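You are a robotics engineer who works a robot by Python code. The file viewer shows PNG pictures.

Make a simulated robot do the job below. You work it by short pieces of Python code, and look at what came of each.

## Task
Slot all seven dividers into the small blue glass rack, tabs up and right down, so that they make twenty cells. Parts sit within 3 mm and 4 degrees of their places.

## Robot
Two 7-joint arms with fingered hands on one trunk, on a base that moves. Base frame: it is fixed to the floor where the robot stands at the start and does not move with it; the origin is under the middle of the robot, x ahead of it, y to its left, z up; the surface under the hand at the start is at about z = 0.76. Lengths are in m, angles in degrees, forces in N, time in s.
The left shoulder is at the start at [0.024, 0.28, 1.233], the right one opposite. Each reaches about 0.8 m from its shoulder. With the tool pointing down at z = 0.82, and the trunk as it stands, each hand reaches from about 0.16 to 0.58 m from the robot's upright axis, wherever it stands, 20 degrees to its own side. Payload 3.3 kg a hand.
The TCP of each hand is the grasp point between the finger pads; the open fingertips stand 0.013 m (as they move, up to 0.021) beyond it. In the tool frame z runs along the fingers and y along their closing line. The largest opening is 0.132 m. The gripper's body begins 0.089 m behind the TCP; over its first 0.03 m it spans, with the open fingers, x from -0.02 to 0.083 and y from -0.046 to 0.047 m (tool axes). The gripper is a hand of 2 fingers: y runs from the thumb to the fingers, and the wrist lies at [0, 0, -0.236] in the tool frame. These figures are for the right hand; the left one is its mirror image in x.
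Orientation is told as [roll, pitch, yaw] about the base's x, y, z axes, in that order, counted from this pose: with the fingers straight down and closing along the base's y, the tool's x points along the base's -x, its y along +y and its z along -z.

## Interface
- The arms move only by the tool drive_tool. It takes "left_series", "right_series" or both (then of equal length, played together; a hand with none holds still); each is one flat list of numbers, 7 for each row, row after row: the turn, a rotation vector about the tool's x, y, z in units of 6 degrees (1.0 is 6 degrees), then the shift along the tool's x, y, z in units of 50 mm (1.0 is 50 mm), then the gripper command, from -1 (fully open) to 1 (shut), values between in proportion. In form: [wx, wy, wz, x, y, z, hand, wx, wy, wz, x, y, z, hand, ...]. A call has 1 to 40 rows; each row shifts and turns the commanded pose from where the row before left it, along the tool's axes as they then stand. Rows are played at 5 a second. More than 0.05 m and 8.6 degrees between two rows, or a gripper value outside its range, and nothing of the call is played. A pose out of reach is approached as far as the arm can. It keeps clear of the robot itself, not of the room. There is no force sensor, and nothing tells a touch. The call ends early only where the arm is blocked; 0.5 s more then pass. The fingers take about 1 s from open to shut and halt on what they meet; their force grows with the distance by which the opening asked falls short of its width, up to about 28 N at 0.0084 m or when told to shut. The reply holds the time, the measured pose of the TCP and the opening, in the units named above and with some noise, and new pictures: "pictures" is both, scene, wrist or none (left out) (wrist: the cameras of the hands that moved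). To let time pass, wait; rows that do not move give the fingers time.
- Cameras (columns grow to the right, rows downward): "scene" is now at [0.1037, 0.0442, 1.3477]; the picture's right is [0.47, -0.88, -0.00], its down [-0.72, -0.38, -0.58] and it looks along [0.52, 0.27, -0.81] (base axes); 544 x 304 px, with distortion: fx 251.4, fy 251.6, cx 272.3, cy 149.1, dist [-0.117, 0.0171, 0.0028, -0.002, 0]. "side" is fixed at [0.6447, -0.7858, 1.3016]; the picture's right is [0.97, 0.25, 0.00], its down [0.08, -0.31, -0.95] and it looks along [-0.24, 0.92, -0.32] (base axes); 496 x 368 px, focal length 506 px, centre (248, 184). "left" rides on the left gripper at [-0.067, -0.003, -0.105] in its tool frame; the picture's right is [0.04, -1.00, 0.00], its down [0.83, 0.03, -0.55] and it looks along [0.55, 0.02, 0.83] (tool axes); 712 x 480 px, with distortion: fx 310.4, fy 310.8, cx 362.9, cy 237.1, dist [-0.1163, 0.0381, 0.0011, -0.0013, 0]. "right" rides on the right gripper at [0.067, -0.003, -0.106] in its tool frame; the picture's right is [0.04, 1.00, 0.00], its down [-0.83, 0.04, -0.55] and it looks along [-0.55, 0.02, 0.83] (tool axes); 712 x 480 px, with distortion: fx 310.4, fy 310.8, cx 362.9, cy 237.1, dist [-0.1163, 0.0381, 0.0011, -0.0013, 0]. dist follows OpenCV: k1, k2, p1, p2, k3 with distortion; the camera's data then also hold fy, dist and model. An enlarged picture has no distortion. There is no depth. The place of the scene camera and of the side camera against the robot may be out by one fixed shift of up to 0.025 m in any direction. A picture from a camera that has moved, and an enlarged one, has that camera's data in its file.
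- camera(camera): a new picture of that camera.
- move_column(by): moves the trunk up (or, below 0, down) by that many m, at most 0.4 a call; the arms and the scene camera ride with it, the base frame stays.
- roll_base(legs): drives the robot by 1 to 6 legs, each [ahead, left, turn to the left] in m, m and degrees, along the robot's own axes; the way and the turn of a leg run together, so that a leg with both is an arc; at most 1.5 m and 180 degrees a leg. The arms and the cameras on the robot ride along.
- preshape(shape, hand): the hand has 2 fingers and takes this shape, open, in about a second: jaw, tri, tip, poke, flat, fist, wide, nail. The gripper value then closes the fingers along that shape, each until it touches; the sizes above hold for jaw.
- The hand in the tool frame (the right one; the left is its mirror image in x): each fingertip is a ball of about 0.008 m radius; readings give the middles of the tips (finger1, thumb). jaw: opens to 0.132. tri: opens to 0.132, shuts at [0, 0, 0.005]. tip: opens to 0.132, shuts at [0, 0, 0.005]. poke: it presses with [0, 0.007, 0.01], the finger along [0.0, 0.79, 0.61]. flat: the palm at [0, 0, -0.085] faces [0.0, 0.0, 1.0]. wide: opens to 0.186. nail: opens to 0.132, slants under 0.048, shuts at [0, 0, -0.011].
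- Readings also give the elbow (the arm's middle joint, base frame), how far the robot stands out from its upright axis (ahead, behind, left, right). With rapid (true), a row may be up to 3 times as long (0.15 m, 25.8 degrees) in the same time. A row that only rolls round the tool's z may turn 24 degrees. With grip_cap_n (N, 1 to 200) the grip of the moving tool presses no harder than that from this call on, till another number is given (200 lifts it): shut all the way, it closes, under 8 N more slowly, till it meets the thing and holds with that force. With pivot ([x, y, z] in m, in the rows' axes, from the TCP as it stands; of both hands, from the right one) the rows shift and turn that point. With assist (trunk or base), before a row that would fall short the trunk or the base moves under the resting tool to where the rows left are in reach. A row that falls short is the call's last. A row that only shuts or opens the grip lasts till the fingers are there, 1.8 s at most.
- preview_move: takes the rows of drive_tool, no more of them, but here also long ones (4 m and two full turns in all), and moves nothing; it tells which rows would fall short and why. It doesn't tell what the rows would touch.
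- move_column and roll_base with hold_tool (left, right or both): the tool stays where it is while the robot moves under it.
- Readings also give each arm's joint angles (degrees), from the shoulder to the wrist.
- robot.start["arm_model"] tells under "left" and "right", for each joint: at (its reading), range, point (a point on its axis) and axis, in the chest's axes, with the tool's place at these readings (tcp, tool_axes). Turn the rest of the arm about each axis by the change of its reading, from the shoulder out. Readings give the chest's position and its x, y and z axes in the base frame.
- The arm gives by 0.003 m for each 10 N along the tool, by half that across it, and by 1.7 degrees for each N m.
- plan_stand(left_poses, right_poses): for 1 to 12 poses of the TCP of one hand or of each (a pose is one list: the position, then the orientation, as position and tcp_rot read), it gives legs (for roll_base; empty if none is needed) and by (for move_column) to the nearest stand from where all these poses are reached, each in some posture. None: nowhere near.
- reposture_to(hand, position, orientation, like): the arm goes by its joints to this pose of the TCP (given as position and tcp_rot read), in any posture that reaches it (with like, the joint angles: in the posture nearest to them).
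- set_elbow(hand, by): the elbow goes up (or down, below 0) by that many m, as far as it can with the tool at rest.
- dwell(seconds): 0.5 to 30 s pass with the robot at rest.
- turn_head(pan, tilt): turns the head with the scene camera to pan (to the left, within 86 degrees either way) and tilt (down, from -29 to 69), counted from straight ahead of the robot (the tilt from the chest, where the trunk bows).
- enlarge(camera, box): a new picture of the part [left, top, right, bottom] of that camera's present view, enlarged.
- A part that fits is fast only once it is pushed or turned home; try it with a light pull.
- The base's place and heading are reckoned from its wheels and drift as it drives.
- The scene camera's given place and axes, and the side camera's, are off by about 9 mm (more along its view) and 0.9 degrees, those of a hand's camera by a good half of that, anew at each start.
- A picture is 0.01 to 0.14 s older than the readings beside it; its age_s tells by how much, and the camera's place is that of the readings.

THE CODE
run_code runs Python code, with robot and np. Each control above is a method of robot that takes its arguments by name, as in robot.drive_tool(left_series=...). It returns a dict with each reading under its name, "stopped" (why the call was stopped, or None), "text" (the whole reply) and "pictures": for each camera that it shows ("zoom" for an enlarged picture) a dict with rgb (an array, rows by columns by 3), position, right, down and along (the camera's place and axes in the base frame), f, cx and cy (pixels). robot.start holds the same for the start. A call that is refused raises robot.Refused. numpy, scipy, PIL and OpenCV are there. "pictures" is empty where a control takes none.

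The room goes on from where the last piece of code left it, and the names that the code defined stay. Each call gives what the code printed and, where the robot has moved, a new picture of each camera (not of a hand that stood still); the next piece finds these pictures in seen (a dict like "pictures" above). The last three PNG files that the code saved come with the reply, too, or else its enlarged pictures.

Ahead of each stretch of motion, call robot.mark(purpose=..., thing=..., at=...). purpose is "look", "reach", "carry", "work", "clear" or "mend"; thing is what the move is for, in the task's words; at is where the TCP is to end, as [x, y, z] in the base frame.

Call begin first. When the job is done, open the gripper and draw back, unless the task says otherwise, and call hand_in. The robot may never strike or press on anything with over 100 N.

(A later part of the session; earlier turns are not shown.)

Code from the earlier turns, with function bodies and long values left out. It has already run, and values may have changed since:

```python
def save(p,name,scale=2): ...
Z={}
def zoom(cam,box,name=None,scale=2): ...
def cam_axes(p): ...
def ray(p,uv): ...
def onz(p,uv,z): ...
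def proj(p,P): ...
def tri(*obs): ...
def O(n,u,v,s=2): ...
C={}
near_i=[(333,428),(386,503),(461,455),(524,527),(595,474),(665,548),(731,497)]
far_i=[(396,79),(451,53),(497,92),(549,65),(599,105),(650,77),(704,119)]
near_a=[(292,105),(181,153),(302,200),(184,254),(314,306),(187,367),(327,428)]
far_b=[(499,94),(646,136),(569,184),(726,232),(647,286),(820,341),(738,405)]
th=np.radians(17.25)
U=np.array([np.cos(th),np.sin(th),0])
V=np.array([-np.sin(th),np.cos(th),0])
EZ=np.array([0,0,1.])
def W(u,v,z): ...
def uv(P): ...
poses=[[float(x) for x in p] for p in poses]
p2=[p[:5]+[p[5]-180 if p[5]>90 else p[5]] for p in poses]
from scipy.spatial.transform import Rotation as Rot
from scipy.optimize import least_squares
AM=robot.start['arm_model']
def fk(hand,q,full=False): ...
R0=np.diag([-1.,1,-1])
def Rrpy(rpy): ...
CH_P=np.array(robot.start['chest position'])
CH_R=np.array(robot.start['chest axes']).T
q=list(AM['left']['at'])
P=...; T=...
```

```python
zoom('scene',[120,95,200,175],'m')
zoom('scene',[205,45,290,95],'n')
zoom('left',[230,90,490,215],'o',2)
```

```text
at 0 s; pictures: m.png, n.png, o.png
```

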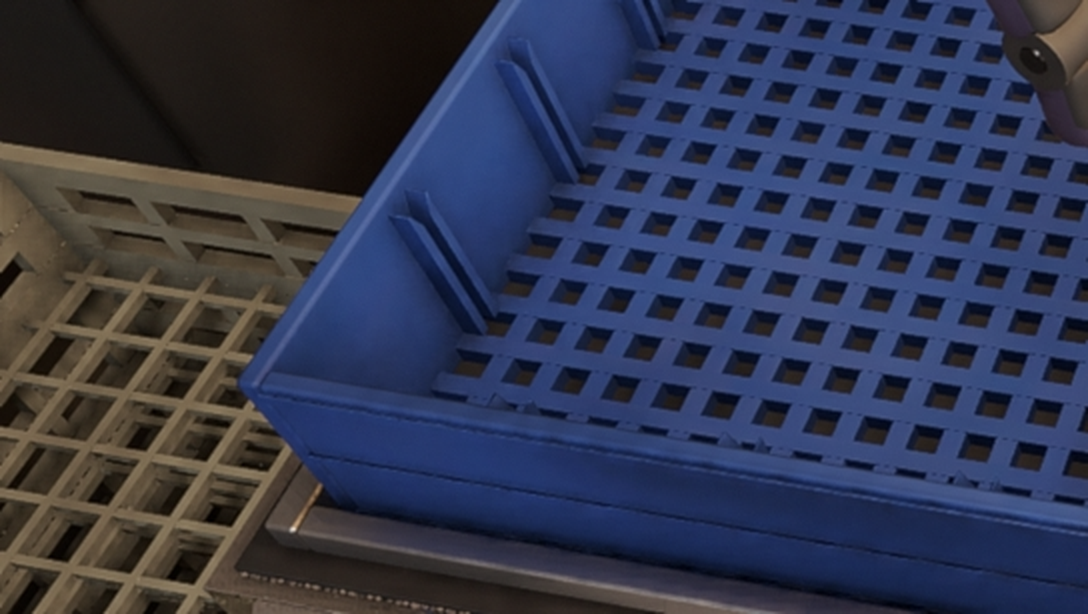

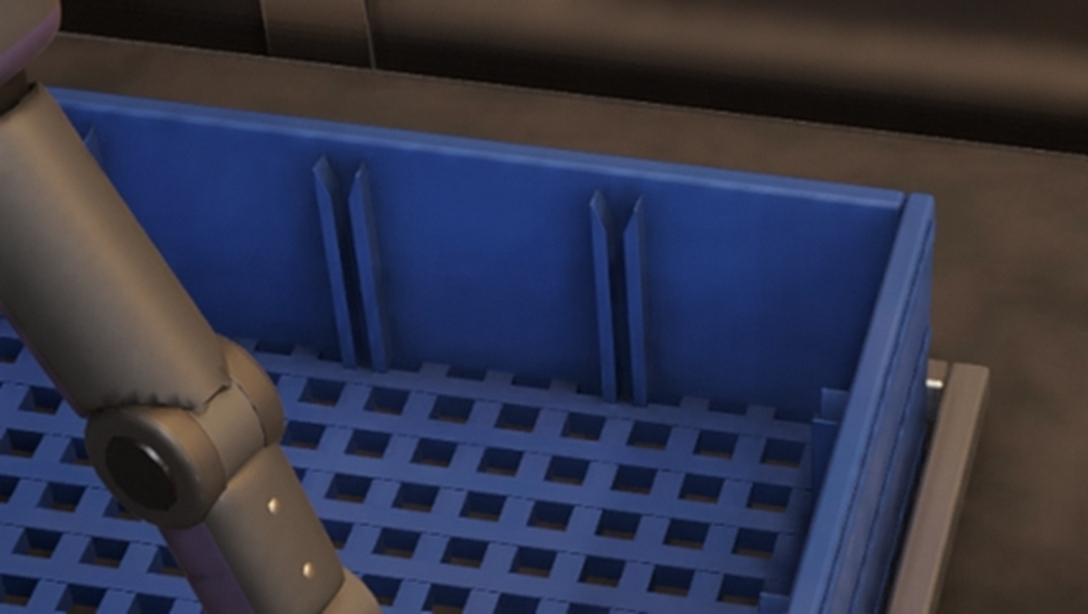

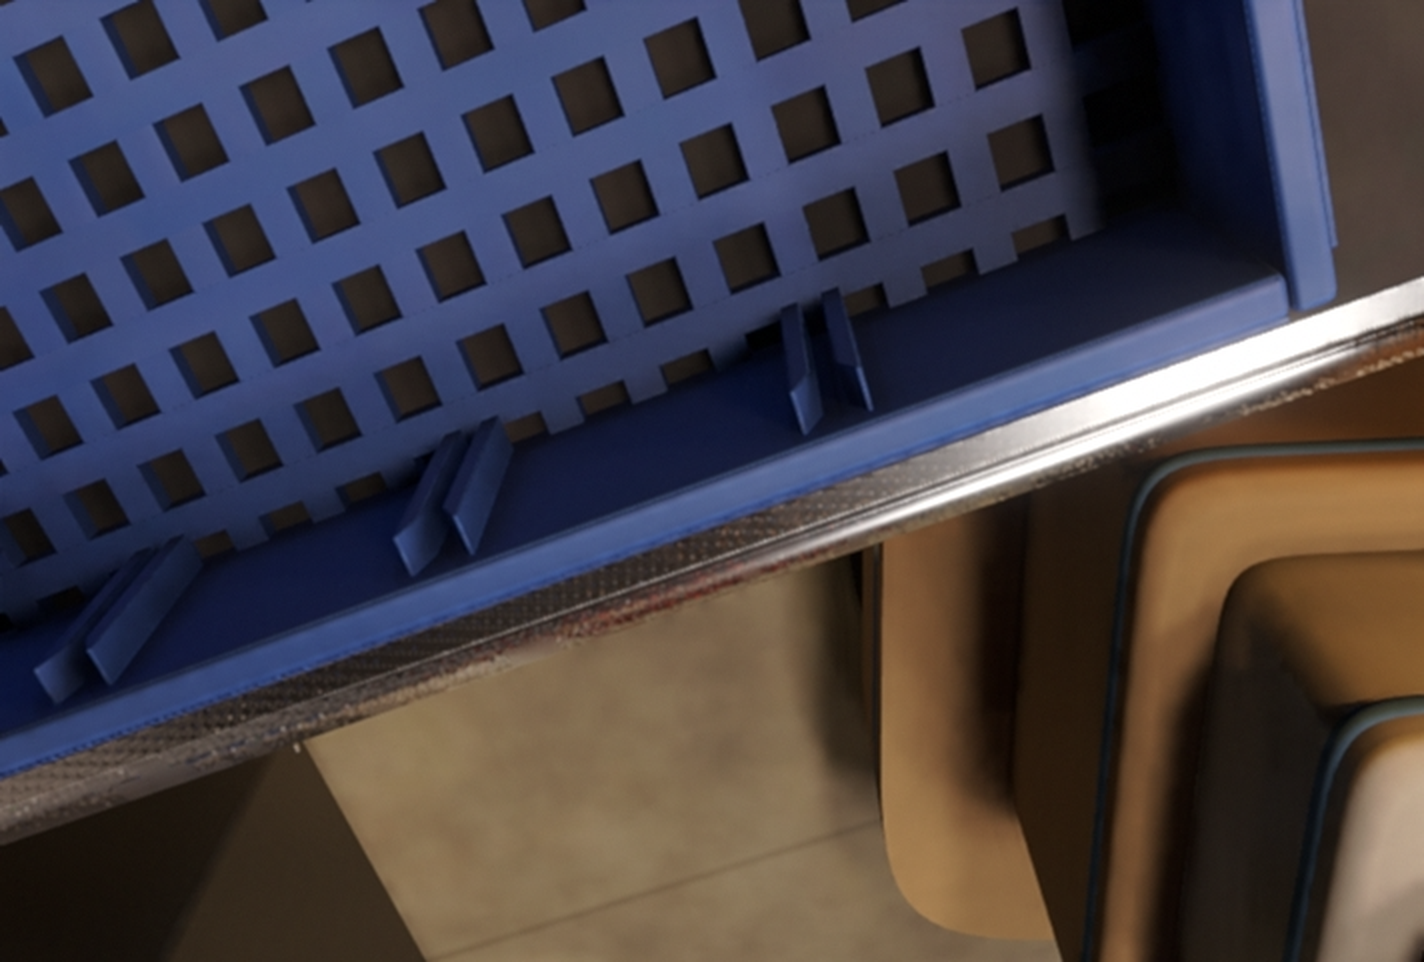

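```python
lo,hi=np.array(AM['left']['range']).T
def ik(P,R,base,q0,dz=0):
    Rb=Rot.from_euler('z',base[2],degrees=True).as_matrix(); cp=Rb@(CH_P+[0,0,dz])+[base[0],base[1],0]; cr=Rb@CH_R
    Pl=cr.T@(P-cp);Rl=cr.T@R
    def f(q):
        p,T=fk('left',q); m=(q-(lo+hi)/2)/((hi-lo)/2)
        return np.r_[(p-Pl)*1000,Rot.from_matrix(T@Rl.T).as_rotvec()*300,0.3*m**3]
    s=least_squares(f,np.clip(q0,lo+1,hi-1),bounds=(lo,hi))
    return s.x,np.linalg.norm(s.fun[:6])
tests=[('g1',W(.579,0,.86),17),('p6',W(.579,-.179,.86),17),('p6up',W(.579,-.179,.98),17),('gL',W(.577,.347,.86),17),('gLup',W(.577,.347,.98),17),('b4',W(.692,.271,.86),107),('b4up',W(.692,.271,.98),107),('b1',W(.462,.271,.86),107),('b1up',W(.462,.271,.98),107),('b4m',W(.692,.271,.86),-73),('b1m',W(.462,.271,.86),-73)]
for base in [(0.06,0,-30),(0.06,0.02,-35),(0.04,0.0,-40)]:
    print(base)
    q=np.array(AM['left']['at'])
    for n,P,y in tests:
        q1,e=ik(P,Rrpy([0,0,y]),base,q)
        print('  ',n,np.round(q1),round(e,2))
```

```text
(0.06, 0, -30)
   g1 [  98.   58. -117.  106.  -68.   -2.  -86.] 0.0
   p6 [  95.   21. -120.   67.  -65.   14.  -85.] 0.0
   p6up [ 115.   21. -128.   76.  -67.   29.  -79.] 0.0
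   gL [  -4.  119.  -73.  107.  -10.   12. -127.] 0.0
   gLup [  30.  133.  -69.  112.  -48.   23. -137.] 0.0
   b4 [-23. 105. -20.  81. -47.  20. -44.] 0.0
   b4up [ 133.   76. -147.   56.  -84.   17.  -68.] 50.54
   b1 [ 14. 120. -82. 138. -21. -16. -33.] 0.0
   b1up [ 20. 147. -71. 144. -29.  10. -30.] 9.49
   b4m [ 123.   80. -147.  120.  -80.  -21. -172.] 160.53
   b1m [  99.   99. -127.  144.  -84.  -24. -172.] 69.87
(0.06, 0.02, -35)
   g1 [  98.   64. -117.  112.  -70.   -5.  -82.] 0.0
   p6 [  96.   27. -119.   74.  -65.   12.  -80.] 0.0
   p6up [ 117.   26. -128.   82.  -67.   27.  -75.] 0.0
   gL [  -9.  121.  -83.  111.    4.   10. -124.] 0.0
   gLup [  38.  138.  -78.  116.  -48.   21. -137.] 0.0
   b4 [  1. 107. -49.  89. -42.  18. -39.] 0.0
   b4up [  9. 123. -48.  95. -50.  30. -39.] 0.0
   b1 [ -0. 121. -87. 141.  -2. -20. -36.] 0.0
   b1up [ 38. 147. -77. 144. -43.  12. -32.] 23.07
   b4m [ 125.   87. -147.  121.  -84.  -23. -172.] 152.72
   b1m [ 102.  104. -132.  144.  -84.  -26. -172.] 71.15
(0.04, 0.0, -40)
   g1 [  93.   76. -110.  112.  -73.   -6.  -88.] 0.0
   p6 [  97.   39. -119.   80.  -66.    8.  -82.] 0.0
   p6up [ 120.   38. -130.   88.  -70.   23.  -77.] 0.0
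   gL [ -17.  117.  -93.  103.   21.   14. -119.] 0.0
   gLup [ -25.  135. -104.  108.   40.   26. -115.] 0.0
   b4 [ 10. 108. -68.  82. -33.  25. -41.] 0.0
   b4up [ 16. 123. -61.  87. -47.  34. -45.] 0.0
   b1 [-13. 121. -95. 135.  19. -12. -40.] 0.0
   b1up [ 76. 147. -75. 144. -84.  13. -34.] 7.15
   b4m [ -66.  125.  -65.   79.   48.   20. -172.] 0.89
   b1m [  93.  110. -125.  144.  -84.  -28. -172.] 89.4
at 0 s; pictures: none, as the robot has not moved
```

```python
mL=AM['left'];AX=np.array(mL['axis']);AX/=np.linalg.norm(AX,axis=1)[:,None];PT=np.array(mL['point']);AT=np.array(mL['at']);TC=np.array(mL['tcp']);TA=np.array(mL['tool_axes']).T
def skew(a): return np.array([[0,-a[2],a[1]],[a[2],0,-a[0]],[-a[1],a[0],0]])
KK=[skew(a) for a in AX];K2=[k@k for k in KK]
def fkj(q):
    R=np.eye(3);t=np.zeros(3);ps=[];ax=[]
    d=np.radians(q-AT);s=np.sin(d);c=np.cos(d)
    for i in range(7):
        ps.append(R@PT[i]+t);ax.append(R@AX[i])
        Ri=np.eye(3)+s[i]*KK[i]+(1-c[i])*K2[i]
        t=R@(PT[i]-Ri@PT[i])+t;R=R@Ri
    P=R@TC+t;ps=np.array(ps);ax=np.array(ax)
    return P,R@TA,np.vstack([np.cross(ax,P-ps).T,ax.T]),ps
def logR(R):
    v=np.array([R[2,1]-R[1,2],R[0,2]-R[2,0],R[1,0]-R[0,1]])/2;s=np.linalg.norm(v);c=(np.trace(R)-1)/2
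    return v if s<1e-9 else v/s*np.arctan2(s,c)
def ik2(Pl,Rl,q,it=60):
    q=q.copy()
    for k in range(it):
        P,T,J,ps=fkj(q);e=np.r_[Pl-P,0.3*logR(Rl@T.T)];J[3:]*=0.3
        Ji=J.T@np.linalg.inv(J@J.T+1e-5*np.eye(6))
        g=np.exp(-(q-lo)/15)-np.exp(-(hi-q)/15)
        dq=np.degrees(Ji@e)+(np.eye(7)-Ji@J)@(g*8*(k<it-4))
        n=np.abs(dq).max()
        if n>15:dq*=15/n
        q=q+dq
    P,T,J,ps=fkj(q)
    return q,np.linalg.norm(Pl-P)+0.3*np.linalg.norm(logR(Rl@T.T)),np.minimum(q-lo,hi-q).min(),ps[3]
def tochest(P,R,base):
    Rb=Rot.from_euler('z',base[2],degrees=True).as_matrix(); cp=Rb@(CH_P+[0,0,base[3]])+[base[0],base[1],0]; cr=Rb@CH_R
    return cr.T@(P-cp),cr.T@R
seq=[('g1up',W(.579,0,.97),17),('g1',W(.579,0,.86),17),('p6',W(.579,-.179,.86),17),('p6up',W(.579,-.179,.97),17),('mid',W(.579,0.1,.97),17),('gLup',W(.577,.347,.97),17),('gL',W(.577,.347,.86),17),('mid',W(.579,0.15,.97),60),('b4up',W(.692,.271,.97),107),('b4',W(.692,.271,.86),107),('b1up',W(.462,.271,.97),107),('b1',W(.462,.271,.86),107)]
def ev(base,pr=False):
    q=AT.copy();ms=[]
    for n,P,y in seq:
        q,e,m,el=ik2(*tochest(P,Rrpy([0,0,y]),base),q,40)
        ms.append(m-e*1000)
        if pr: print('  ',n,np.round(q),round(e*1000,1),round(m),el)
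    return min(ms)
res=[]
for hd in (-10,-20,-30,-45,-60):
  for sx,sy in [(0.2,0.2),(0.24,0.2),(0.24,0.15),(0.28,0.12),(0.2,0.24),(0.28,0.08),(0.32,0.08)]:
    for dz in (-0.08,0,0.06):
        Rb=Rot.from_euler('z',hd,degrees=True).as_matrix();b=np.array([sx,sy])-(Rb@[0.024,0.28,0])[:2]
        res.append((round(ev((b[0],b[1],hd,dz)),1),hd,sx,sy,dz,np.round(b,3)))
res.sort(key=lambda r:-r[0])
for r in res[:30]:print(r)
```

```text
(np.float64(6.3), -45, 0.28, 0.12, 0, array([ 0.065, -0.061]))
(np.float64(4.1), -45, 0.28, 0.12, 0.06, array([ 0.065, -0.061]))
(np.float64(2.5), -30, 0.32, 0.08, 0, array([ 0.159, -0.15 ]))
(np.float64(1.8), -45, 0.28, 0.08, 0, array([ 0.065, -0.101]))
(np.float64(1.5), -45, 0.24, 0.2, 0.06, array([0.025, 0.019]))
(np.float64(1.4), -20, 0.2, 0.2, 0, array([ 0.082, -0.055]))
(np.float64(1.3), -45, 0.2, 0.2, 0.06, array([-0.015,  0.019]))
(np.float64(1.0), -10, 0.24, 0.2, -0.08, array([ 0.168, -0.072]))
(np.float64(1.0), -30, 0.32, 0.08, 0.06, array([ 0.159, -0.15 ]))
(np.float64(1.0), -60, 0.24, 0.15, 0, array([-0.014,  0.031]))
(np.float64(0.9), -20, 0.2, 0.24, 0.06, array([ 0.082, -0.015]))
(np.float64(0.6), -45, 0.32, 0.08, 0, array([ 0.105, -0.101]))
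(np.float64(0.6), -60, 0.24, 0.2, 0.06, array([-0.014,  0.081]))
(np.float64(0.4), -60, 0.24, 0.2, 0, array([-0.014,  0.081]))
(np.float64(0.3), -45, 0.32, 0.08, 0.06, array([ 0.105, -0.101]))
(np.float64(0.2), -10, 0.24, 0.2, 0, array([ 0.168, -0.072]))
(np.float64(-0.4), -10, 0.24, 0.2, 0.06, array([ 0.168, -0.072]))
(np.float64(-0.5), -20, 0.2, 0.24, -0.08, array([ 0.082, -0.015]))
(np.float64(-0.6), -10, 0.24, 0.15, 0, array([ 0.168, -0.122]))
(np.float64(-0.6), -60, 0.24, 0.15, 0.06, array([-0.014,  0.031]))
(np.float64(-0.9), -10, 0.2, 0.2, 0.06, array([ 0.128, -0.072]))
(np.float64(-1.0), -30, 0.28, 0.12, 0.06, array([ 0.119, -0.11 ]))
(np.float64(-1.1), -20, 0.28, 0.12, 0.06, array([ 0.162, -0.135]))
(np.float64(-1.2), -30, 0.24, 0.15, 0.06, array([ 0.079, -0.08 ]))
(np.float64(-1.4), -45, 0.28, 0.12, -0.08, array([ 0.065, -0.061]))
(np.float64(-1.4), -60, 0.2, 0.24, 0.06, array([-0.054,  0.121]))
(np.float64(-1.5), -10, 0.2, 0.24, 0.06, array([ 0.128, -0.032]))
(np.float64(-1.9), -10, 0.32, 0.08, 0.06, array([ 0.248, -0.192]))
(np.float64(-1.9), -30, 0.24, 0.2, 0.06, array([ 0.079, -0.03 ]))
(np.float64(-1.9), -60, 0.2, 0.2, 0.06, array([-0.054,  0.081]))
at 0 s; pictures: none, as the robot has not moved
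```

```python
rng=np.random.default_rng(0)
def allsol(P,R,base,n=25):
    out=[]
    Pl,Rl=tochest(P,R,base)
    for i in range(n):
        q,e,m,el=ik2(Pl,Rl,lo+(hi-lo)*(0.1+0.8*rng.random(7)),70)
        if e<0.002:
            q=(q+180)%360-180; m=np.minimum(q-lo,hi-q).min()
            if m>-5 and not any(np.abs(q-o[0]).max()<25 for o in out): out.append((q,m,el))
    return sorted(out,key=lambda o:-o[1])
for base in [(0.06,0,-30,0),(0.04,-0.02,-40,0)]:
    print(base)
    for n,P,y in seq+[('b1m',W(.462,.271,.97),-73),('b4m',W(.692,.271,.97),-73)]:
        print('  ',n,[(np.round(q).astype(int).tolist(),round(m),np.round(el,2).tolist()) for q,m,el in allsol(P,Rrpy([0,0,y]),base)[:3]])
```

```text
(0.06, 0, -30, 0)
   g1up [([-41, 133, 27, 115, -56, 18, -77], 14, [0.17, 0.49, 0.14]), ([127, -13, 130, 116, 48, 19, -51], 10, [0.26, 0.24, 0.16]), ([126, 57, -129, 114, -75, 13, -81], 9, [0.17, 0.51, 0.09])]
   g1 [([99, 58, -118, 107, -68, -2, -86], 16, [0.19, 0.51, 0.01]), ([106, -12, 131, 109, 50, 3, -45], 11, [0.3, 0.24, 0.07]), ([-60, 136, 23, 110, -40, 6, -77], 6, [0.22, 0.47, 0.09])]
   p6 [([96, 21, -121, 68, -64, 15, -84], 20, [0.3, 0.36, 0.02]), ([99, -21, 129, 70, 58, 19, -4], 2, [0.29, 0.19, 0.03]), ([38, 4, -13, 77, 26, -115, 121], 0, [0.22, 0.29, -0.21])]
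   p6up [([114, 21, -128, 76, -67, 28, -80], 17, [0.28, 0.36, 0.1]), ([117, -21, 135, 78, 61, 31, -8], 2, [0.27, 0.19, 0.11])]
   mid [([-17, 123, 0, 125, -55, 15, -89], 19, [0.09, 0.52, 0.15]), ([129, -2, 121, 125, 46, 16, -72], 19, [0.25, 0.3, 0.17])]
   gLup [([135, 37, 92, 111, 49, 21, -108], 33, [0.17, 0.48, 0.15]), ([34, 130, -70, 111, -51, 21, -138], 17, [-0.07, 0.52, 0.15]), ([11, 136, -73, 113, -24, 25, -130], 11, [-0.01, 0.5, 0.19])]
   gL [([132, 52, 113, 106, 30, 10, -111], 34, [0.14, 0.53, 0.1]), ([35, 116, -86, 105, -38, 9, -138], 31, [-0.04, 0.56, 0.08]), ([8, 118, -77, 107, -19, 12, -131], 29, [0.01, 0.55, 0.11])]
   mid [([-2, 123, -19, 126, -54, 15, -54], 18, [0.05, 0.53, 0.15]), ([129, 6, 115, 126, 45, 16, -40], 18, [0.25, 0.34, 0.17])]
   b4up [([128, 34, 109, 88, 50, 31, 9], 34, [0.2, 0.46, 0.13]), ([-5, 119, -32, 87, -52, 31, -42], 28, [0.05, 0.54, 0.13]), ([-18, 131, -44, 92, -21, 37, -26], 16, [0.09, 0.51, 0.16])]
   b4 [([-35, 117, -30, 85, -22, 26, -29], 30, [0.1, 0.55, 0.08]), ([106, 40, 121, 80, 51, 18, 14], 26, [0.22, 0.49, 0.05]), ([69, 91, -86, 74, -72, 5, -59], 12, [0.04, 0.57, -0.01])]
   b1up [([136, 25, 88, 147, 46, 6, -39], -3, [0.19, 0.43, 0.18]), ([38, 140, -70, 147, -49, 7, -26], -3, [-0.11, 0.49, 0.17])]
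   b1 [([45, 119, -95, 138, -41, -16, -33], 6, [-0.07, 0.55, 0.08]), ([4, 121, -78, 138, -14, -16, -33], 6, [0.01, 0.55, 0.13]), ([131, 48, 116, 138, 30, -16, -32], 6, [0.16, 0.51, 0.11])]
   b1m [([32, 142, -70, 147, -41, 6, 153], -3, [-0.09, 0.48, 0.19]), ([135, 25, 88, 147, 47, 6, 141], -3, [0.19, 0.43, 0.18]), ([68, 133, -70, 148, -78, 10, 156], -4, [-0.14, 0.51, 0.08])]
   b4m [([-4, 118, -32, 87, -54, 30, 137], 29, [0.05, 0.54, 0.12]), ([155, 44, 130, 92, -4, 38, 162], 10, [0.12, 0.5, 0.17]), ([118, 33, 101, 84, 66, 25, -163], 9, [0.22, 0.46, 0.1])]
(0.04, -0.02, -40, 0)
   g1up [([-16, 122, -2, 122, -56, 16, -82], 22, [0.09, 0.53, 0.14]), ([126, -1, 117, 122, 50, 17, -62], 22, [0.26, 0.3, 0.16])]
   g1 [([105, 3, 124, 115, 53, -1, -56], 23, [0.3, 0.32, 0.06]), ([-44, 120, 3, 115, -41, 2, -83], 22, [0.14, 0.53, 0.09]), ([98, 80, -116, 113, -72, -6, -91], 12, [0.09, 0.56, -0.0])]
   p6 [([98, 43, -121, 84, -65, 8, -82], 19, [0.25, 0.46, 0.02]), ([101, -13, 126, 86, 56, 12, -17], 10, [0.3, 0.24, 0.04]), ([-68, 147, 29, 89, -40, 18, -69], -2, [0.26, 0.43, 0.07])]
   p6up [([119, 42, -128, 91, -71, 20, -78], 13, [0.23, 0.46, 0.1]), ([120, -13, 129, 94, 56, 26, -22], 10, [0.28, 0.24, 0.13]), ([-53, 144, 34, 94, -56, 26, -72], 3, [0.22, 0.44, 0.13])]
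   mid [([17, 123, -39, 126, -56, 14, -98], 18, [-0.0, 0.53, 0.14]), ([134, 15, 111, 127, 39, 16, -84], 17, [0.22, 0.38, 0.19])]
   gLup [([142, 53, 73, 101, 57, 23, -108], 27, [0.1, 0.53, 0.13]), ([-22, 131, -106, 103, 40, 27, -115], 16, [0.07, 0.52, 0.16]), ([32, 138, -93, 104, -33, 28, -143], 9, [-0.09, 0.5, 0.17])]
   gL [([127, 65, 96, 95, 50, 11, -107], 34, [0.09, 0.56, 0.06]), ([-23, 115, -94, 97, 29, 16, -116], 32, [0.05, 0.56, 0.09]), ([24, 120, -107, 99, -9, 19, -134], 27, [-0.04, 0.55, 0.11])]
   mid [([26, 127, -54, 125, -53, 15, -65], 19, [-0.04, 0.53, 0.15]), ([129, 21, 100, 126, 50, 15, -49], 18, [0.22, 0.41, 0.16])]
   b4up [([137, 49, 94, 82, 52, 33, 6], 32, [0.13, 0.52, 0.12]), ([14, 122, -65, 83, -43, 36, -46], 25, [-0.0, 0.54, 0.13]), ([-9, 129, -73, 87, -5, 41, -26], 18, [0.05, 0.52, 0.16])]
   b4 [([32, 105, -79, 75, -46, 23, -52], 38, [-0.01, 0.57, 0.04]), ([-27, 114, -63, 80, 4, 31, -20], 33, [0.07, 0.56, 0.08]), ([135, 62, 117, 79, 24, 29, -7], 30, [0.1, 0.55, 0.07])]
   b1up [([-40, 138, -110, 139, 53, 10, -44], 5, [0.13, 0.5, 0.16]), ([139, 42, 70, 139, 54, 10, -44], 5, [0.14, 0.5, 0.16]), ([-14, 144, -107, 139, 25, 10, -44], 3, [0.06, 0.47, 0.22])]
   b1 [([123, 60, 99, 131, 51, -10, -38], 13, [0.12, 0.55, 0.06]), ([-20, 120, -96, 131, 27, -9, -41], 13, [0.05, 0.55, 0.11]), ([35, 129, -113, 131, -16, -9, -45], 13, [-0.09, 0.52, 0.13])]
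   b1m [([140, 42, 70, 139, 53, 10, 136], 5, [0.13, 0.5, 0.16]), ([68, 152, -83, 139, -72, 10, 137], -5, [-0.21, 0.44, 0.1])]
   b4m [([19, 120, -64, 82, -51, 34, 130], 27, [-0.01, 0.55, 0.12]), ([161, 50, 103, 87, 13, 41, 164], 8, [0.08, 0.52, 0.16]), ([124, 50, 90, 77, 69, 25, -165], 7, [0.15, 0.52, 0.09])]
at 0 s; pictures: none, as the robot has not moved
```

```python
legs=np.array([[0.266,0.553],[0.444,-0.036],[0.363,-0.176]])
def clr(base):
    Rb=Rot.from_euler('z',base[2],degrees=True).as_matrix()[:2,:2]
    d=np.abs((legs-base[:2])@Rb)-np.array([0.28-0.04,0.25-0.04])
    return (np.linalg.norm(np.maximum(d,0),axis=1)-0.04-0.02).min()
seq2=[('g1up',W(.579,0,.97),17),('g1',W(.579,0,.86),17),('p5up',W(.579,-.144,.97),17),('p6',W(.579,-.179,.86),17),('p6up',W(.579,-.179,.97),17),('mid',W(.579,0.1,.97),17),('gRup',W(.577,.195,.97),17),('gLup',W(.577,.347,.97),17),('gL',W(.577,.347,.86),17),('mid',W(.579,0.15,.97),60),('b4up',W(.692,.271,.97),107),('b4',W(.692,.271,.86),107),('b1up',W(.462,.271,.97),107),('b1',W(.462,.271,.86),107)]
def ev2(base,q0,pr=False):
    q=np.array(q0,float);ms=[]
    for n,P,y in seq2:
        q,e,m,el=ik2(*tochest(P,Rrpy([0,0,y]),base),q,30)
        ms.append(m-e*1000)
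        if pr: print('  ',n,np.round(q),round(e*1000,1),round(m),el)
    return min(ms)
res=[]
for hd in (-25,-35,-45,-55,-65):
  for bx in (-0.03,0,0.03,0.06,0.09):
    for by in (-0.12,-0.08,-0.04,0,0.04):
      for dz in (0,0.07):
        b=np.array([bx,by,hd,dz]);c=clr(b)
        sh=Rot.from_euler('z',hd,degrees=True).as_matrix()[:2,:2]@[0.024,0.28]+b[:2]
        if c<0.025 or np.linalg.norm(sh-W(.692,.271,0)[:2])>0.495 or np.linalg.norm(sh-W(.462,.271,0)[:2])<0.2: continue
        res.append((round(float(ev2(b,[-17,123,0,125,-55,15,-89])),1),b,round(float(c),3),np.round(sh,3)))
res.sort(key=lambda r:-r[0])
for r in res[:15]:print(r)
ev2(res[0][1],[-17,123,0,125,-55,15,-89],True)
```

```text
(4.4, array([  0.03,  -0.04, -45.  ,   0.07]), 0.032, array([0.245, 0.141]))
(3.7, array([  0,   0, -55,   0]), 0.052, array([0.243, 0.141]))
(3.0, array([ -0.03,   0.04, -55.  ,   0.07]), 0.102, array([0.213, 0.181]))
(2.5, array([  0.  ,   0.04, -55.  ,   0.07]), 0.074, array([0.243, 0.181]))
(2.0, array([  0.  ,   0.04, -55.  ,   0.  ]), 0.074, array([0.243, 0.181]))
(0.4, array([  0.03,   0.04, -55.  ,   0.  ]), 0.044, array([0.273, 0.181]))
(0.2, array([ -0.03,   0.  , -55.  ,   0.  ]), 0.07, array([0.213, 0.141]))
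(-0.6, array([  0.03,  -0.04, -45.  ,   0.  ]), 0.032, array([0.245, 0.141]))
(-0.9, array([ -0.03,   0.04, -65.  ,   0.  ]), 0.074, array([0.234, 0.137]))
(-1.6, array([  0.  ,  -0.04, -45.  ,   0.  ]), 0.053, array([0.215, 0.141]))
(-1.6, array([  0.  ,   0.  , -55.  ,   0.07]), 0.052, array([0.243, 0.141]))
(-1.9, array([ -0.03,   0.04, -55.  ,   0.  ]), 0.102, array([0.213, 0.181]))
(-2.4, array([  0.03,   0.  , -55.  ,   0.07]), 0.035, array([0.273, 0.141]))
(-2.5, array([  0.03,  -0.08, -35.  ,   0.  ]), 0.028, array([0.21 , 0.136]))
(-3.3, array([  0.  ,   0.04, -65.  ,   0.  ]), 0.053, array([0.264, 0.137]))
   g1up [ -7. 113. -24. 120. -51.   4. -90.] 0.0 24 [0.0544 0.5538 0.0979]
   g1 [  -3.   83.  -24.  104.  -65.  -14. -105.] 0.0 19 [ 0.0402  0.5677 -0.0489]
   p5up [  98.   66. -106.  100.  -80.    1.  -84.] 0.0 4 [0.1607 0.5345 0.0134]
   p6 [  83.   53. -112.   82.  -61.   -1.  -89.] 0.0 23 [ 0.2086  0.4982 -0.0334]
   p6up [ 107.   57. -122.   94.  -71.    7.  -82.] 0.0 13 [0.1928 0.5106 0.0387]
   mid [  63.  114.  -82.  120.  -69.    1. -111.] 0.0 15 [-0.0636  0.5583  0.0455]
   gRup [  49.  127.  -91.  115.  -48.    8. -127.] 0.0 20 [-0.0993  0.5302  0.1003]
   gLup [  40.  129. -115.   93.  -20.   27. -144.] 0.0 18 [-0.0986  0.5223  0.1187]
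   gL [  58.  113. -142.   81.   -7.   21. -138.] 0.0 5 [-0.0771  0.5559  0.0323]
   mid [ 39. 123. -81. 119. -46.   6. -74.] 0.0 24 [-0.065   0.5404  0.1077]
   b4up [ 35. 113. -90.  72. -42.  33. -54.] 0.0 34 [-0.0338  0.56    0.0713]
   b4 [  36.   96. -112.   61.  -16.   33.  -39.] 0.0 35 [ 0.0046  0.5728 -0.001 ]
   b1up [  20.  134. -120.  128.    3.    3.  -48.] 0.0 13 [-0.0626  0.5057  0.17  ]
   b1 [  12.  105. -124.  115.   23.   -9.  -41.] 0.0 23 [-0.0104  0.5678  0.0491]
at 0 s; pictures: none, as the robot has not moved
```

```python
def RotN(i,q):
    d=np.radians(q-AT[i]);return np.eye(3)+np.sin(d)[:,None,None]*KK[i]+(1-np.cos(d))[:,None,None]*K2[i]
def sample(n):
    q=np.zeros((n,6));q[:,:4]=lo[:4]+(hi[:4]-lo[:4])*rng.random((n,4))
    R=np.tile(np.eye(3),(n,1,1));t=np.zeros((n,3))
    def step(i,R,t):
        Ri=RotN(i,q[:,i]);t=np.einsum('nij,nj->ni',R,PT[i]-Ri@PT[i])+t;return R@Ri,t
    for i in range(3):R,t=step(i,R,t)
    el=R@PT[3]+t
    R,t=step(3,R,t)
    d=np.einsum('nji,j->ni',R,CH_R.T@[0,0,-1.])
    a5,a6,z0=AX[4],AX[5],TA[:,2]
    # a5.(R6 z0)=a5.d
    A=a5@(z0-a6*(a6@z0));B=a5@np.cross(a6,z0);Cc=d@a5-(a5@a6)*(a6@z0)
    ph=np.arctan2(B,A);ac=np.arccos(np.clip(Cc/np.hypot(A,B),-1,1))
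    c1=(np.degrees(ph+ac)+AT[5]+180)%360-180;c2=(np.degrees(ph-ac)+AT[5]+180)%360-180
    q[:,5]=np.where(np.abs(c1)<np.abs(c2),c1,c2)
    z1=RotN(5,q[:,5])@z0
    zp=z1-np.outer(z1@a5,a5);dp=d-np.outer(d@a5,a5)
    q[:,4]=(np.degrees(np.arctan2(np.cross(zp,dp)@a5,(zp*dp).sum(1)))+AT[4]+180)%360-180
    for i in (4,5):R,t=step(i,R,t)
    P=(R@TC+t)@CH_R.T+CH_P
    m=np.minimum(q-lo[:6],hi[:6]-q).min(1)
    k=(m>0)&(P[:,2]>0.72)&(P[:,2]<1.1)&(P[:,0]>-0.05)
    return q[k],P[k],m[k],el[k]
S=[sample(400000) for i in range(25)]
SQ,SP,SM,SE=[np.concatenate([s[i] for s in S]) for i in range(4)]
print(len(SQ))
famA_=(SQ[:,1]<92)&(SQ[:,2]<0)&(SQ[:,0]>40);famAp=(SQ[:,1]<92)&(SQ[:,2]>0)&(SQ[:,0]>40);famB=(SQ[:,1]>88)&(SQ[:,0]<80)
xs=np.arange(0.1,0.62,0.04);ys=np.arange(0.8,-0.1,-0.05)
for z in (0.86,0.97):
    print('z',z,'   A-',' '*40,'B',' '*40,'A+')
    kz=np.abs(SP[:,2]-z)<0.01
    for y in ys:
        ky=kz&(np.abs(SP[:,1]-y)<0.012);s='%5.2f '%y
        for f in (famA_,famB,famAp):
            k=ky&f;px=SP[k,0];pm=SM[k]
            s+=''.join(('%3d'%pm[np.abs(px-x)<0.012].max()) if (np.abs(px-x)<0.012).any() else '  .' for x in xs)+' |'
        print(s)
print(xs)
```

```text
1699100
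z 0.86    A-                                          B                                          A+
 0.80  20 13  4  .  .  .  .  .  .  .  .  .  . | 37 12  .  .  .  .  .  .  .  .  .  .  . | 21  8 16 12  .  .  .  .  .  .  .  .  . |
 0.75  18 19 21 19 10  .  .  .  .  .  .  .  . | 45 46 32 11  .  .  .  .  .  .  .  .  . | 34 25 24 18 19 20  .  .  .  .  .  .  . |
 0.70   .  . 15 18 18 19  7  .  .  .  .  .  . | 41 42 42 35 15  2  .  .  .  .  .  .  . | 35 32 28 25 23 20 21 19  .  .  .  .  . |
 0.65   .  .  . 16 17 17 19 16  .  .  .  .  . | 36 38 40 40 31 16  5  .  .  .  .  .  . | 35 31 30 28 25 25 21 19 15  .  .  .  . |
 0.60   .  .  . 13 14 18 19 20 16  .  .  .  . | 33 38 39 40 36 19  9  1  .  .  .  .  . | 33 32 30 29 27 27 24 22 19 22  .  .  . |
 0.55   .  .  . 13 14 17 19 19 19 17  .  .  . | 24 27 32 35 35 22 12  6  .  .  .  .  . | 24 27 28 28 27 26 26 24 21 15 12  .  . |
 0.50   .  .  . 13 14 17 20 20 20 19  8  .  . | 13 16 21 28 30 19 13  8  1  .  .  .  . | 12 16 21 25 26 25 25 21 22 20 19  .  . |
 0.45   .  . 12 14 17 18 19 20 20 17 16  1  . |  4  7 13 20 23 17 12  6  1  .  .  .  . |  3  8 12 20 23 21 21 20 22 21 17 15  . |
 0.40   .  .  5 12 16 19 18 19 18 20 18  6  . |  .  0  5 12 16 12  8  4  .  .  .  .  . |  .  .  5 13 15 14 14 14 15 19 20 13  . |
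 0.35   .  .  0  8 15 20 20 21 22 21 20 16  . |  .  .  0  7  8  6  5  1  .  .  .  .  . |  .  .  .  6  8  5  5  7  8 11 20 15  . |
 0.30   .  .  .  5 14 19 21 22 22 22 20 17  . |  .  .  .  3  2  2  .  .  .  .  .  .  . |  .  .  .  .  .  .  0  1  4  6 15 14 17 |
 0.25   .  .  .  5 14 20 23 22 22 22 20 18  . |  .  .  .  .  .  .  .  .  .  .  .  .  . |  .  .  .  .  .  .  .  .  .  3  8 13  . |
 0.20   .  .  0  8 15 21 23 23 24 21 21 14  . |  .  .  .  .  .  .  .  .  .  .  .  .  . |  .  .  .  .  .  .  .  .  .  .  7  8  . |
 0.15   .  0  6 14 21 23 25 24 24 22 18 13  . |  .  .  .  .  .  .  .  .  .  .  .  .  . |  .  .  .  .  .  .  .  .  .  .  9  2  . |
 0.10   3  8 14 19 23 24 23 24 22 18 12  8  . |  .  .  .  .  .  .  .  .  .  .  .  .  . |  .  .  .  .  .  .  .  .  .  .  4  .  . |
 0.05   0  6 11 14 17 18 17 16 13 11  5  .  . |  .  .  .  .  .  .  .  .  .  .  .  .  . |  .  .  .  .  .  .  .  .  .  0  .  .  . |
-0.00   .  1  5  9 10 11 11  8  4  0  .  .  . |  .  .  .  .  .  .  .  .  .  .  .  .  . |  .  .  .  .  .  .  .  .  .  .  .  .  . |
-0.05   .  .  .  1  2  2  1  .  .  .  .  .  . |  .  .  .  .  .  .  .  .  .  .  .  .  . |  .  .  .  .  .  .  .  .  .  .  .  .  . |
z 0.97    A-                                          B                                          A+
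 0.80   .  .  .  .  .  .  .  .  .  .  .  .  . | 39 36 31 20  .  .  .  .  .  .  .  .  . | 26 32 30 10  .  .  .  .  .  .  .  .  . |
 0.75   .  .  .  .  .  .  .  .  .  .  .  .  . | 31 33 32 32 23 12  .  .  .  .  .  .  . | 30 32 35 31 24  7  .  .  .  .  .  .  . |
 0.70   .  .  .  .  0  2  .  .  .  .  .  .  . | 26 29 31 31 30 25 14  2  .  .  .  .  . | 32 35 37 35 29 25 17  0  .  .  .  .  . |
 0.65   .  .  .  .  .  1  5  4  .  .  .  .  . | 24 26 28 28 29 26 21 12  5  .  .  .  . | 35 34 38 36 33 29 26 21  1  .  .  .  . |
 0.60   .  .  .  .  .  1  6  7  7  .  .  .  . | 20 24 26 27 28 26 23 17 10  0  .  .  . | 29 31 34 36 33 31 28 24 21  .  .  .  . |
 0.55   .  .  .  .  .  0  5  6  9  7  .  .  . | 16 19 24 27 26 26 24 20 11  2  .  .  . | 16 18 24 28 33 31 28 27 22 17  1  .  . |
 0.50   .  .  .  .  .  2  7 10 11  9  0  .  . |  3  8 13 20 24 25 23 19  9  4  .  .  . |  3  8 14 20 26 26 24 22 22 20  9  1  . |
 0.45   .  .  .  .  0  5 10 11  9 13 11  .  . |  .  .  3 11 18 24 22 16  9  4  .  .  . |  .  .  3 11 17 18 18 20 21 20 16  1  . |
 0.40   .  .  .  2  8  9 12 13 13 13 12  .  . |  .  .  .  3 12 20 19 14  8  2  .  .  . |  .  .  .  3 12 13 13 14 14 17 15  2  . |
 0.35   .  .  .  .  7 14 14 14 15 16 12  7  . |  .  .  .  .  7 15 15  8  5  0  .  .  . |  .  .  .  .  6  6  6  7  8 12 16 10  . |
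 0.30   .  .  .  .  4 15 18 16 18 17 14 10  . |  .  .  .  .  5 11 10  5  1  .  .  .  . |  .  .  .  .  .  .  .  0  2  5 12  9  . |
 0.25   .  .  .  .  5 15 21 21 19 19 15  9  . |  .  .  .  .  4  5  2  0  .  .  .  .  . |  .  .  .  .  .  .  .  .  .  .  6 11  . |
 0.20   .  .  .  .  8 16 24 23 19 20 16  8  . |  .  .  .  .  .  .  .  .  .  .  .  .  . |  .  .  .  .  .  .  .  .  .  .  3  5  . |
 0.15   .  .  .  5 13 21 24 21 22 20 15  2  0 |  .  .  .  .  .  .  .  .  .  .  .  .  . |  .  .  .  .  .  .  .  .  .  .  3  .  . |
 0.10   .  0  6 13 19 26 26 25 23 19 11  .  . |  .  .  .  .  .  .  .  .  .  .  .  .  . |  .  .  .  .  .  .  .  .  .  .  2  .  . |
 0.05   5  8 14 18 21 21 21 18 16 11  3  .  . |  .  .  .  .  .  .  .  .  .  .  .  .  . |  .  .  .  .  .  .  .  .  .  .  .  .  . |
-0.00   .  3  7 11 13 13 12 10  6  .  .  .  . |  .  .  .  .  .  .  .  .  .  .  .  .  . |  .  .  .  .  .  .  .  .  .  .  .  .  . |
-0.05   .  .  0  1  4  4  2  .  .  .  .  .  . |  .  .  .  .  .  .  .  .  .  .  .  .  . |  .  .  .  .  .  .  .  .  .  .  .  .  . |
[0.1  0.14 0.18 0.22 0.26 0.3  0.34 0.38 0.42 0.46 0.5  0.54 0.58]
at 0 s; pictures: none, as the robot has not moved
```

```python
from scipy.spatial import cKDTree
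from scipy.ndimage import map_coordinates
def mkmap(f):
    g=np.full((45,70,22),-10.)
    ix=np.round(SP[f,0]/0.015).astype(int);iy=np.round((SP[f,1]+0.15)/0.015).astype(int);iz=np.round((SP[f,2]-0.72)/0.02).astype(int)
    k=(ix>=0)&(ix<45)&(iy>=0)&(iy<70)
    np.maximum.at(g,(ix[k],iy[k],iz[k]),SM[f][k]);return g
GA=mkmap(famA_);GB=mkmap(famB);GP=mkmap(famAp)
tg=[W(.579,0,0),W(.579,-.144,0),W(.546,-.179,0),W(.546,.034,0),W(.577,.195,0),W(.577,.347,0),W(.692,.24,0),W(.462,.24,0)]
TG=np.array([p+[0,0,z] for p in tg for z in (0.855,0.97)])
def marg(b,G):
    Rb=Rot.from_euler('z',b[2],degrees=True).as_matrix();L=(TG-[b[0],b[1],b[3]])@Rb
    return map_coordinates(G,[L[:,0]/0.015,(L[:,1]+0.15)/0.015,(L[:,2]-0.72)/0.02],order=1,cval=-10)
for G in (GA,GB,GP):
  res=[]
  for hd in range(-65,1,5):
    for bx in np.arange(-0.06,0.14,0.015):
      for by in np.arange(-0.15,0.12,0.015):
        if clr(np.array([bx,by,hd]))<0.03: continue
        for dz in (-0.04,0,0.04,0.07,0.1):
            b=np.array([bx,by,hd,dz]);m=marg(b,G);res.append((m.min(),b,m))
  res.sort(key=lambda r:-r[0])
  for r in res[:8]:print(round(r[0],1),r[1],round(clr(r[1]),3),np.round(r[2]))
  print()
```

```text
10.6 [  0.045  -0.03  -15.      0.1  ] 0.045 [26. 20. 19. 18. 17. 16. 27. 21. 31. 16. 35. 12. 13. 16. 35. 11.]
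10.6 [  0.06  -0.   -15.     0.1 ] 0.038 [24. 20. 18. 17. 12. 15. 27. 21. 31. 17. 36. 11. 28. 18. 29. 11.]
10.5 [  0.045  -0.015 -15.      0.1  ] 0.049 [26. 20. 16. 17. 13. 14. 28. 21. 31. 17. 35. 11. 17. 17. 32. 10.]
9.7 [  0.06   -0.015 -15.      0.1  ] 0.034 [27. 19. 20. 18. 16. 17. 28. 20. 31. 16. 36. 11. 26. 18. 31. 10.]
9.0 [  0.06  -0.03 -15.     0.1 ] 0.03 [28. 19. 22. 19. 19. 19. 29. 19. 31. 16. 36.  9. 25. 17. 33.  9.]
6.2 [  0.075   0.03  -15.      0.1  ] 0.032 [26. 21. 14. 16.  6. 11. 26. 21. 30. 18. 36. 10. 29. 18. 26.  6.]
6.1 [  0.045  -0.045 -15.      0.1  ] 0.041 [25. 19. 22. 19. 19. 18. 27. 19. 31. 17. 35. 12.  6. 16. 35.  6.]
6.0 [  0.06    0.015 -15.      0.1  ] 0.042 [23. 20. 14. 15.  6. 12. 27. 20. 31. 18. 35. 12. 29. 17. 28. 11.]

3.8 [ -0.015  -0.12  -35.     -0.04 ] 0.042 [28. 22.  6. 11.  4.  9. 34. 23. 35. 23. 42. 29.  5. 30. 22. 10.]
3.4 [  0.015  -0.09  -35.     -0.04 ] 0.034 [29. 22.  6. 12.  3.  8. 30. 22. 34. 20. 34. 22. 37. 29. 19.  7.]
2.8 [  0.     -0.105 -35.     -0.04 ] 0.038 [30. 22.  7. 12.  3.  9. 33. 23. 36. 22. 38. 25. 23. 31. 20.  7.]
2.7 [ -0.03  -0.06 -40.    -0.04] 0.076 [29. 22.  5. 11.  3.  8. 34. 23. 35. 21. 35. 23. 34. 32. 20.  7.]
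2.4 [ -0.015  -0.105 -35.     -0.04 ] 0.05 [27. 21.  4. 11.  2.  8. 33. 22. 36. 23. 39. 27. 10. 30. 22.  9.]
0.8 [ -0.015  -0.045 -40.     -0.04 ] 0.074 [29. 22.  5. 11.  1.  7. 31. 23. 33. 20. 32. 21. 40. 29. 18.  6.]
0.4 [ -0.03   -0.045 -40.     -0.04 ] 0.085 [27. 21.  3.  9.  0.  6. 33. 23. 35. 21. 32. 22. 36. 30. 20.  8.]
0.4 [  0.    -0.09 -35.    -0.04] 0.047 [27. 22.  5. 10.  0.  7. 33. 23. 36. 22. 35. 23. 28. 30. 21.  7.]

18.6 [ -0.06   -0.015 -40.      0.   ] 0.127 [25. 27. 19. 19. 21. 19. 24. 28. 29. 36. 37. 29. 19. 31. 26. 19.]
18.1 [ -0.03  -0.06 -40.    -0.04] 0.076 [27. 29. 22. 22. 19. 18. 28. 31. 38. 30. 29. 18. 25. 27. 24. 20.]
18.0 [ -0.045  -0.03  -35.      0.04 ] 0.117 [24. 22. 21. 19. 22. 18. 24. 25. 25. 33. 24. 33. 20. 19. 26. 20.]
18.0 [ -0.045  -0.045 -40.     -0.04 ] 0.097 [26. 30. 21. 19. 20. 18. 28. 31. 35. 30. 33. 21. 19. 30. 24. 20.]
17.9 [ -0.06   -0.015 -40.      0.04 ] 0.127 [24. 26. 21. 19. 22. 19. 25. 28. 25. 36. 30. 33. 18. 27. 26. 20.]
17.3 [ -0.03   -0.045 -40.      0.   ] 0.085 [22. 29. 21. 21. 18. 17. 25. 30. 31. 33. 38. 25. 19. 34. 26. 18.]
17.0 [ -0.03   -0.045 -40.     -0.04 ] 0.085 [26. 30. 22. 21. 18. 17. 28. 30. 36. 28. 33. 22. 27. 29. 22. 18.]
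17.0 [ -0.06    0.045 -40.      0.1  ] 0.145 [24. 23. 22. 17. 20. 17. 25. 24. 22. 29. 18. 37. 17. 22. 19. 17.]
at 0 s; pictures: none, as the robot has not moved
```

```python
seq3=[('g1up',W(.579,0,.97),17),('g1',W(.579,0,.855),17),('g5',W(.579,-.144,.855),17),('g5up',W(.579,-.144,.97),17),('p6',W(.546,-.179,.855),17),('mid',W(.579,0.1,.97),17),('gRup',W(.577,.195,.97),17),('gLup',W(.577,.347,.97),17),('gL',W(.577,.347,.85),17),('b4up',W(.692,.24,.97),107),('b4',W(.692,.24,.85),107),('b4+',W(.712,.271,.85),107),('b1up',W(.462,.24,.97),107),('b1up',W(.462,.30,.97),107),('b1',W(.462,.24,.85),107)]
for base in [(0.06,0,-15,0.08),(0.055,-0.005,-18,0.09),(0.05,-0.02,-20,0.1)]:
    print(base,clr(np.array(base)));q=AT.copy()
    for n,P,y in seq3:
        q,e,m,el=ik2(*tochest(P,Rrpy([0,0,y]),base),q,80)
        print('  ',n,np.round(q),round(e*1000,1),round(m),np.round(el,2))
```

```text
(0.06, 0, -15, 0.08) 0.038227677303631274
   g1up [ 103.   31. -123.   88.  -64.   12.  -92.] 0.0 20 [0.27 0.41 0.05]
   g1 [  83.   28. -116.   72.  -60.    2. -102.] 0.0 24 [ 0.28  0.39 -0.04]
   g5 [  79.  -11. -153.   24.  -42.   44.  -85.] 0.0 -6 [ 0.29  0.21 -0.08]
   g5up [  97.   -3. -130.   44.  -64.   33.  -95.] 0.0 17 [0.31 0.25 0.02]
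   p6 [  78.  -17. -159.   23.  -38.   47.  -75.] 0.0 -12 [ 0.28  0.18 -0.08]
   mid [ 106.   50. -123.  101.  -67.    5.  -99.] 0.0 17 [0.22 0.49 0.04]
   gRup [ 107.   68. -122.  105.  -73.    2. -112.] 0.0 11 [0.15 0.54 0.03]
   gLup [  86.   91.  -94.   95.  -81.   -1. -144.] 0.0 3 [ 0.04  0.57 -0.  ]
   gL [  66.   81. -102.   84.  -53.    0. -145.] 0.0 27 [ 0.08  0.56 -0.03]
   b4up [ 101.   56. -123.   60.  -71.   17.  -52.] 0.0 13 [0.2  0.51 0.02]
   b4 [  76.   47. -116.   41.  -57.   19.  -56.] 0.0 27 [ 0.22  0.48 -0.06]
   b4+ [  75.   41. -133.   26.  -48.   38.  -53.] 0.0 14 [ 0.24  0.46 -0.08]
   b1up [  92.   88. -102.  136.  -82.   -8.  -10.] 0.0 2 [ 0.06  0.57 -0.  ]
   b1up [ 38. 103. -59. 133. -68.  -6. -26.] 0.0 11 [0.   0.57 0.04]
   b1 [ 41.  79. -78. 118. -60. -24. -26.] 0.0 24 [ 0.08  0.56 -0.06]
(0.055, -0.005, -18, 0.09) 0.045767313057023265
   g1up [ 102.   36. -122.   90.  -65.    9.  -92.] 0.0 19 [0.26 0.43 0.04]
   g1 [  81.   33. -114.   74.  -59.   -0. -102.] 0.0 25 [ 0.27  0.42 -0.05]
   g5 [  78.   -5. -142.   27.  -49.   35.  -93.] 0.0 5 [ 0.29  0.24 -0.08]
   g5up [  97.    5. -126.   51.  -64.   26.  -94.] 0.0 20 [0.31 0.28 0.02]
   p6 [  78.  -12. -147.   26.  -46.   38.  -85.] 0.0 0 [ 0.29  0.21 -0.08]
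   mid [ 104.   56. -122.  102.  -68.    3. -100.] 0.0 16 [0.2  0.51 0.03]
   gRup [ 104.   74. -119.  106.  -74.   -1. -114.] 0.0 10 [0.12 0.55 0.01]
   gLup [  64.   96.  -78.   95.  -75.    1. -145.] 0.0 9 [0.02 0.57 0.01]
   gL [  53.   84.  -93.   82.  -49.    1. -146.] 0.0 26 [ 0.06  0.57 -0.03]
   b4up [  99.   61. -121.   61.  -71.   15.  -54.] 0.0 13 [0.18 0.52 0.01]
   b4 [  73.   52. -114.   42.  -55.   19.  -57.] 0.0 29 [ 0.21  0.49 -0.07]
   b4+ [  72.   46. -131.   26.  -46.   38.  -54.] 0.0 16 [ 0.22  0.47 -0.08]
   b1up [ 67.  93. -82. 136. -78. -10. -13.] 0.0 6 [0.03 0.57 0.  ]
   b1up [ 31. 109. -62. 132. -56.  -7. -30.] 0.0 12 [-0.01  0.56  0.07]
   b1 [ 29.  82. -71. 117. -54. -24. -29.] 0.0 27 [ 0.06  0.57 -0.05]
(0.05, -0.02, -20, 0.1) 0.04747893266479354
   g1up [ 101.   42. -121.   92.  -65.    6.  -94.] 0.0 19 [0.25 0.46 0.03]
   g1 [  78.   38. -113.   75.  -58.   -2. -105.] 0.0 26 [ 0.26  0.44 -0.06]
   g5 [  77.    1. -131.   30.  -54.   26. -101.] 0.0 16 [ 0.3   0.27 -0.08]
   g5up [  96.   12. -124.   57.  -64.   21.  -94.] 0.0 20 [0.31 0.32 0.02]
   p6 [  77.   -5. -134.   29.  -53.   28.  -94.] 0.0 13 [ 0.29  0.23 -0.08]
   mid [ 102.   61. -120.  102.  -69.    1. -104.] 0.0 15 [0.18 0.52 0.02]
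   gRup [  99.   79. -114.  104.  -74.   -2. -119.] 0.0 10 [0.1  0.56 0.  ]
   gLup [  52.   99.  -74.   92.  -68.    5. -148.] 0.0 16 [0.01 0.57 0.02]
   gL [  45.   85.  -90.   78.  -45.    5. -148.] 0.0 24 [ 0.05  0.57 -0.04]
   b4up [  96.   65. -119.   58.  -70.   15.  -58.] 0.0 14 [0.16 0.53 0.  ]
   b4 [  70.   52. -116.   36.  -52.   24.  -58.] 0.0 31 [ 0.2   0.5  -0.08]
   b4+ [  68.   46. -137.   21.  -36.   45.  -47.] 0.0 10 [ 0.21  0.48 -0.1 ]
   b1up [ 54.  99. -76. 133. -69. -11. -20.] 0.0 11 [0.   0.57 0.02]
   b1up [ 31. 112. -70. 129. -49.  -6. -35.] 0.0 15 [-0.02  0.56  0.08]
   b1 [ 27.  85. -74. 115. -46. -22. -34.] 0.0 29 [ 0.05  0.57 -0.04]
at 0 s; pictures: none, as the robot has not moved
```

```python
robot.mark(purpose='reach',thing='green divider',at=[0.465,0.197,1.038])
r=robot.roll_base(legs=[[0.056,-0.006,-19]])
print(r['text'])
```

```text
clock: 1.8
left_position: [0.4642, 0.1993, 1.0391]
left_tcp_rot: [0.0, 0.1, -18.6]
left_gripper_width: 0.132
left_shape: jaw
left_fingertips: [[0.0003, 0.074, 0.0045], [-0.0001, -0.074, 0.0044]]
left_joint angles: [130.1, 51.9, -113.8, 123.9, -83.7, 23.6, -111.7]
left_elbow: [0.3859, 0.3965, 1.3499]
right_position: [0.2567, -0.5175, 1.0575]
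right_tcp_rot: [0.1, 0.0, -18.4]
right_gripper_width: 0.1321
right_shape: jaw
right_fingertips: [[-0.0004, 0.0741, 0.0047], [0.0, -0.0735, 0.0049]]
right_joint angles: [-30.5, 132.6, 32.5, 108.3, -70.9, 30.9, 47.0]
right_elbow: [0.0446, -0.5217, 1.3986]
trunk travel left (down, up): [-0.514, 0.247]
robot x, y, heading: [0.0544, -0.017, -18.7]
stands out: [0.413, 0.311, 0.562, 0.561]
chest position: [0.0591, -0.0178, 1.2318]
chest axes: [[0.9477, -0.3186, -0.0202], [0.3186, 0.9479, 0.0002], [0.0191, -0.0066, 0.9998]]
head pan, tilt: [27.8, 54.1]
at 2 s; pictures: scene, right, left, side
```

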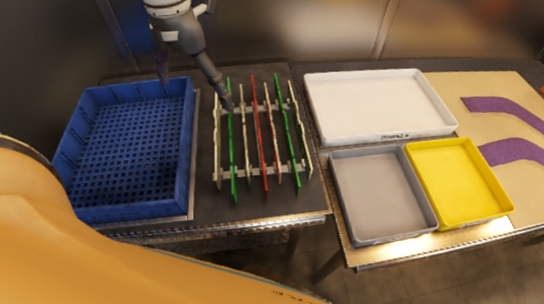

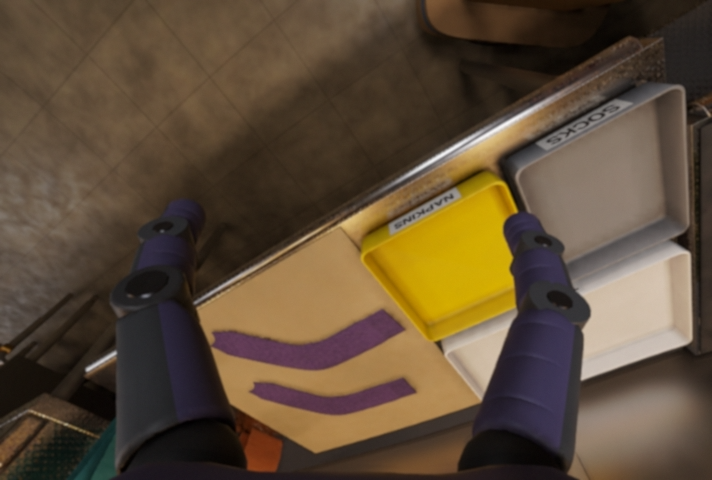

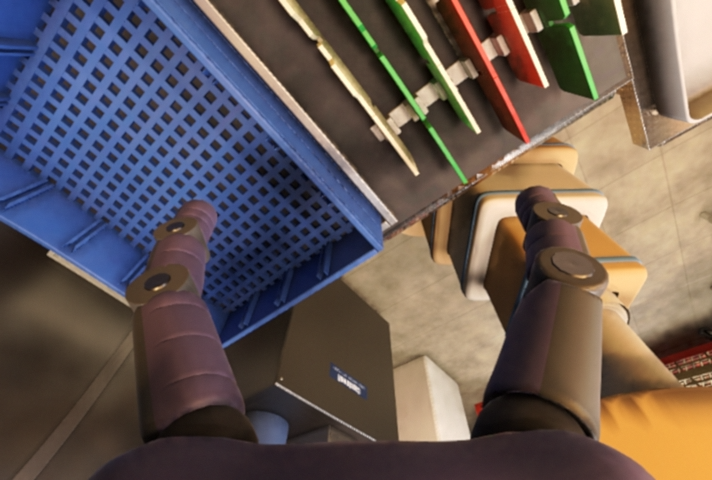

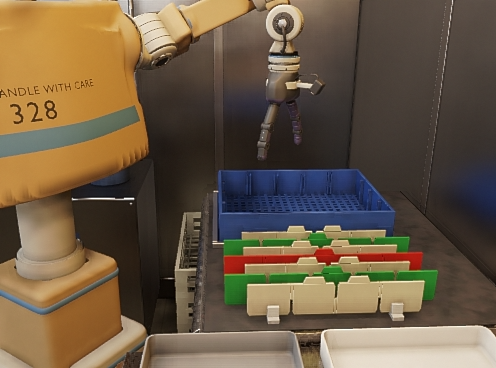

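```python
ST={'s0':robot.start,'s1':r}
zoom('left',[340,0,630,200],'p')
zoom('left',[190,190,400,350],'q')
zoom('left',[0,20,220,300],'r')
```

```text
at 2 s; pictures: p.png, q.png, r.png
```

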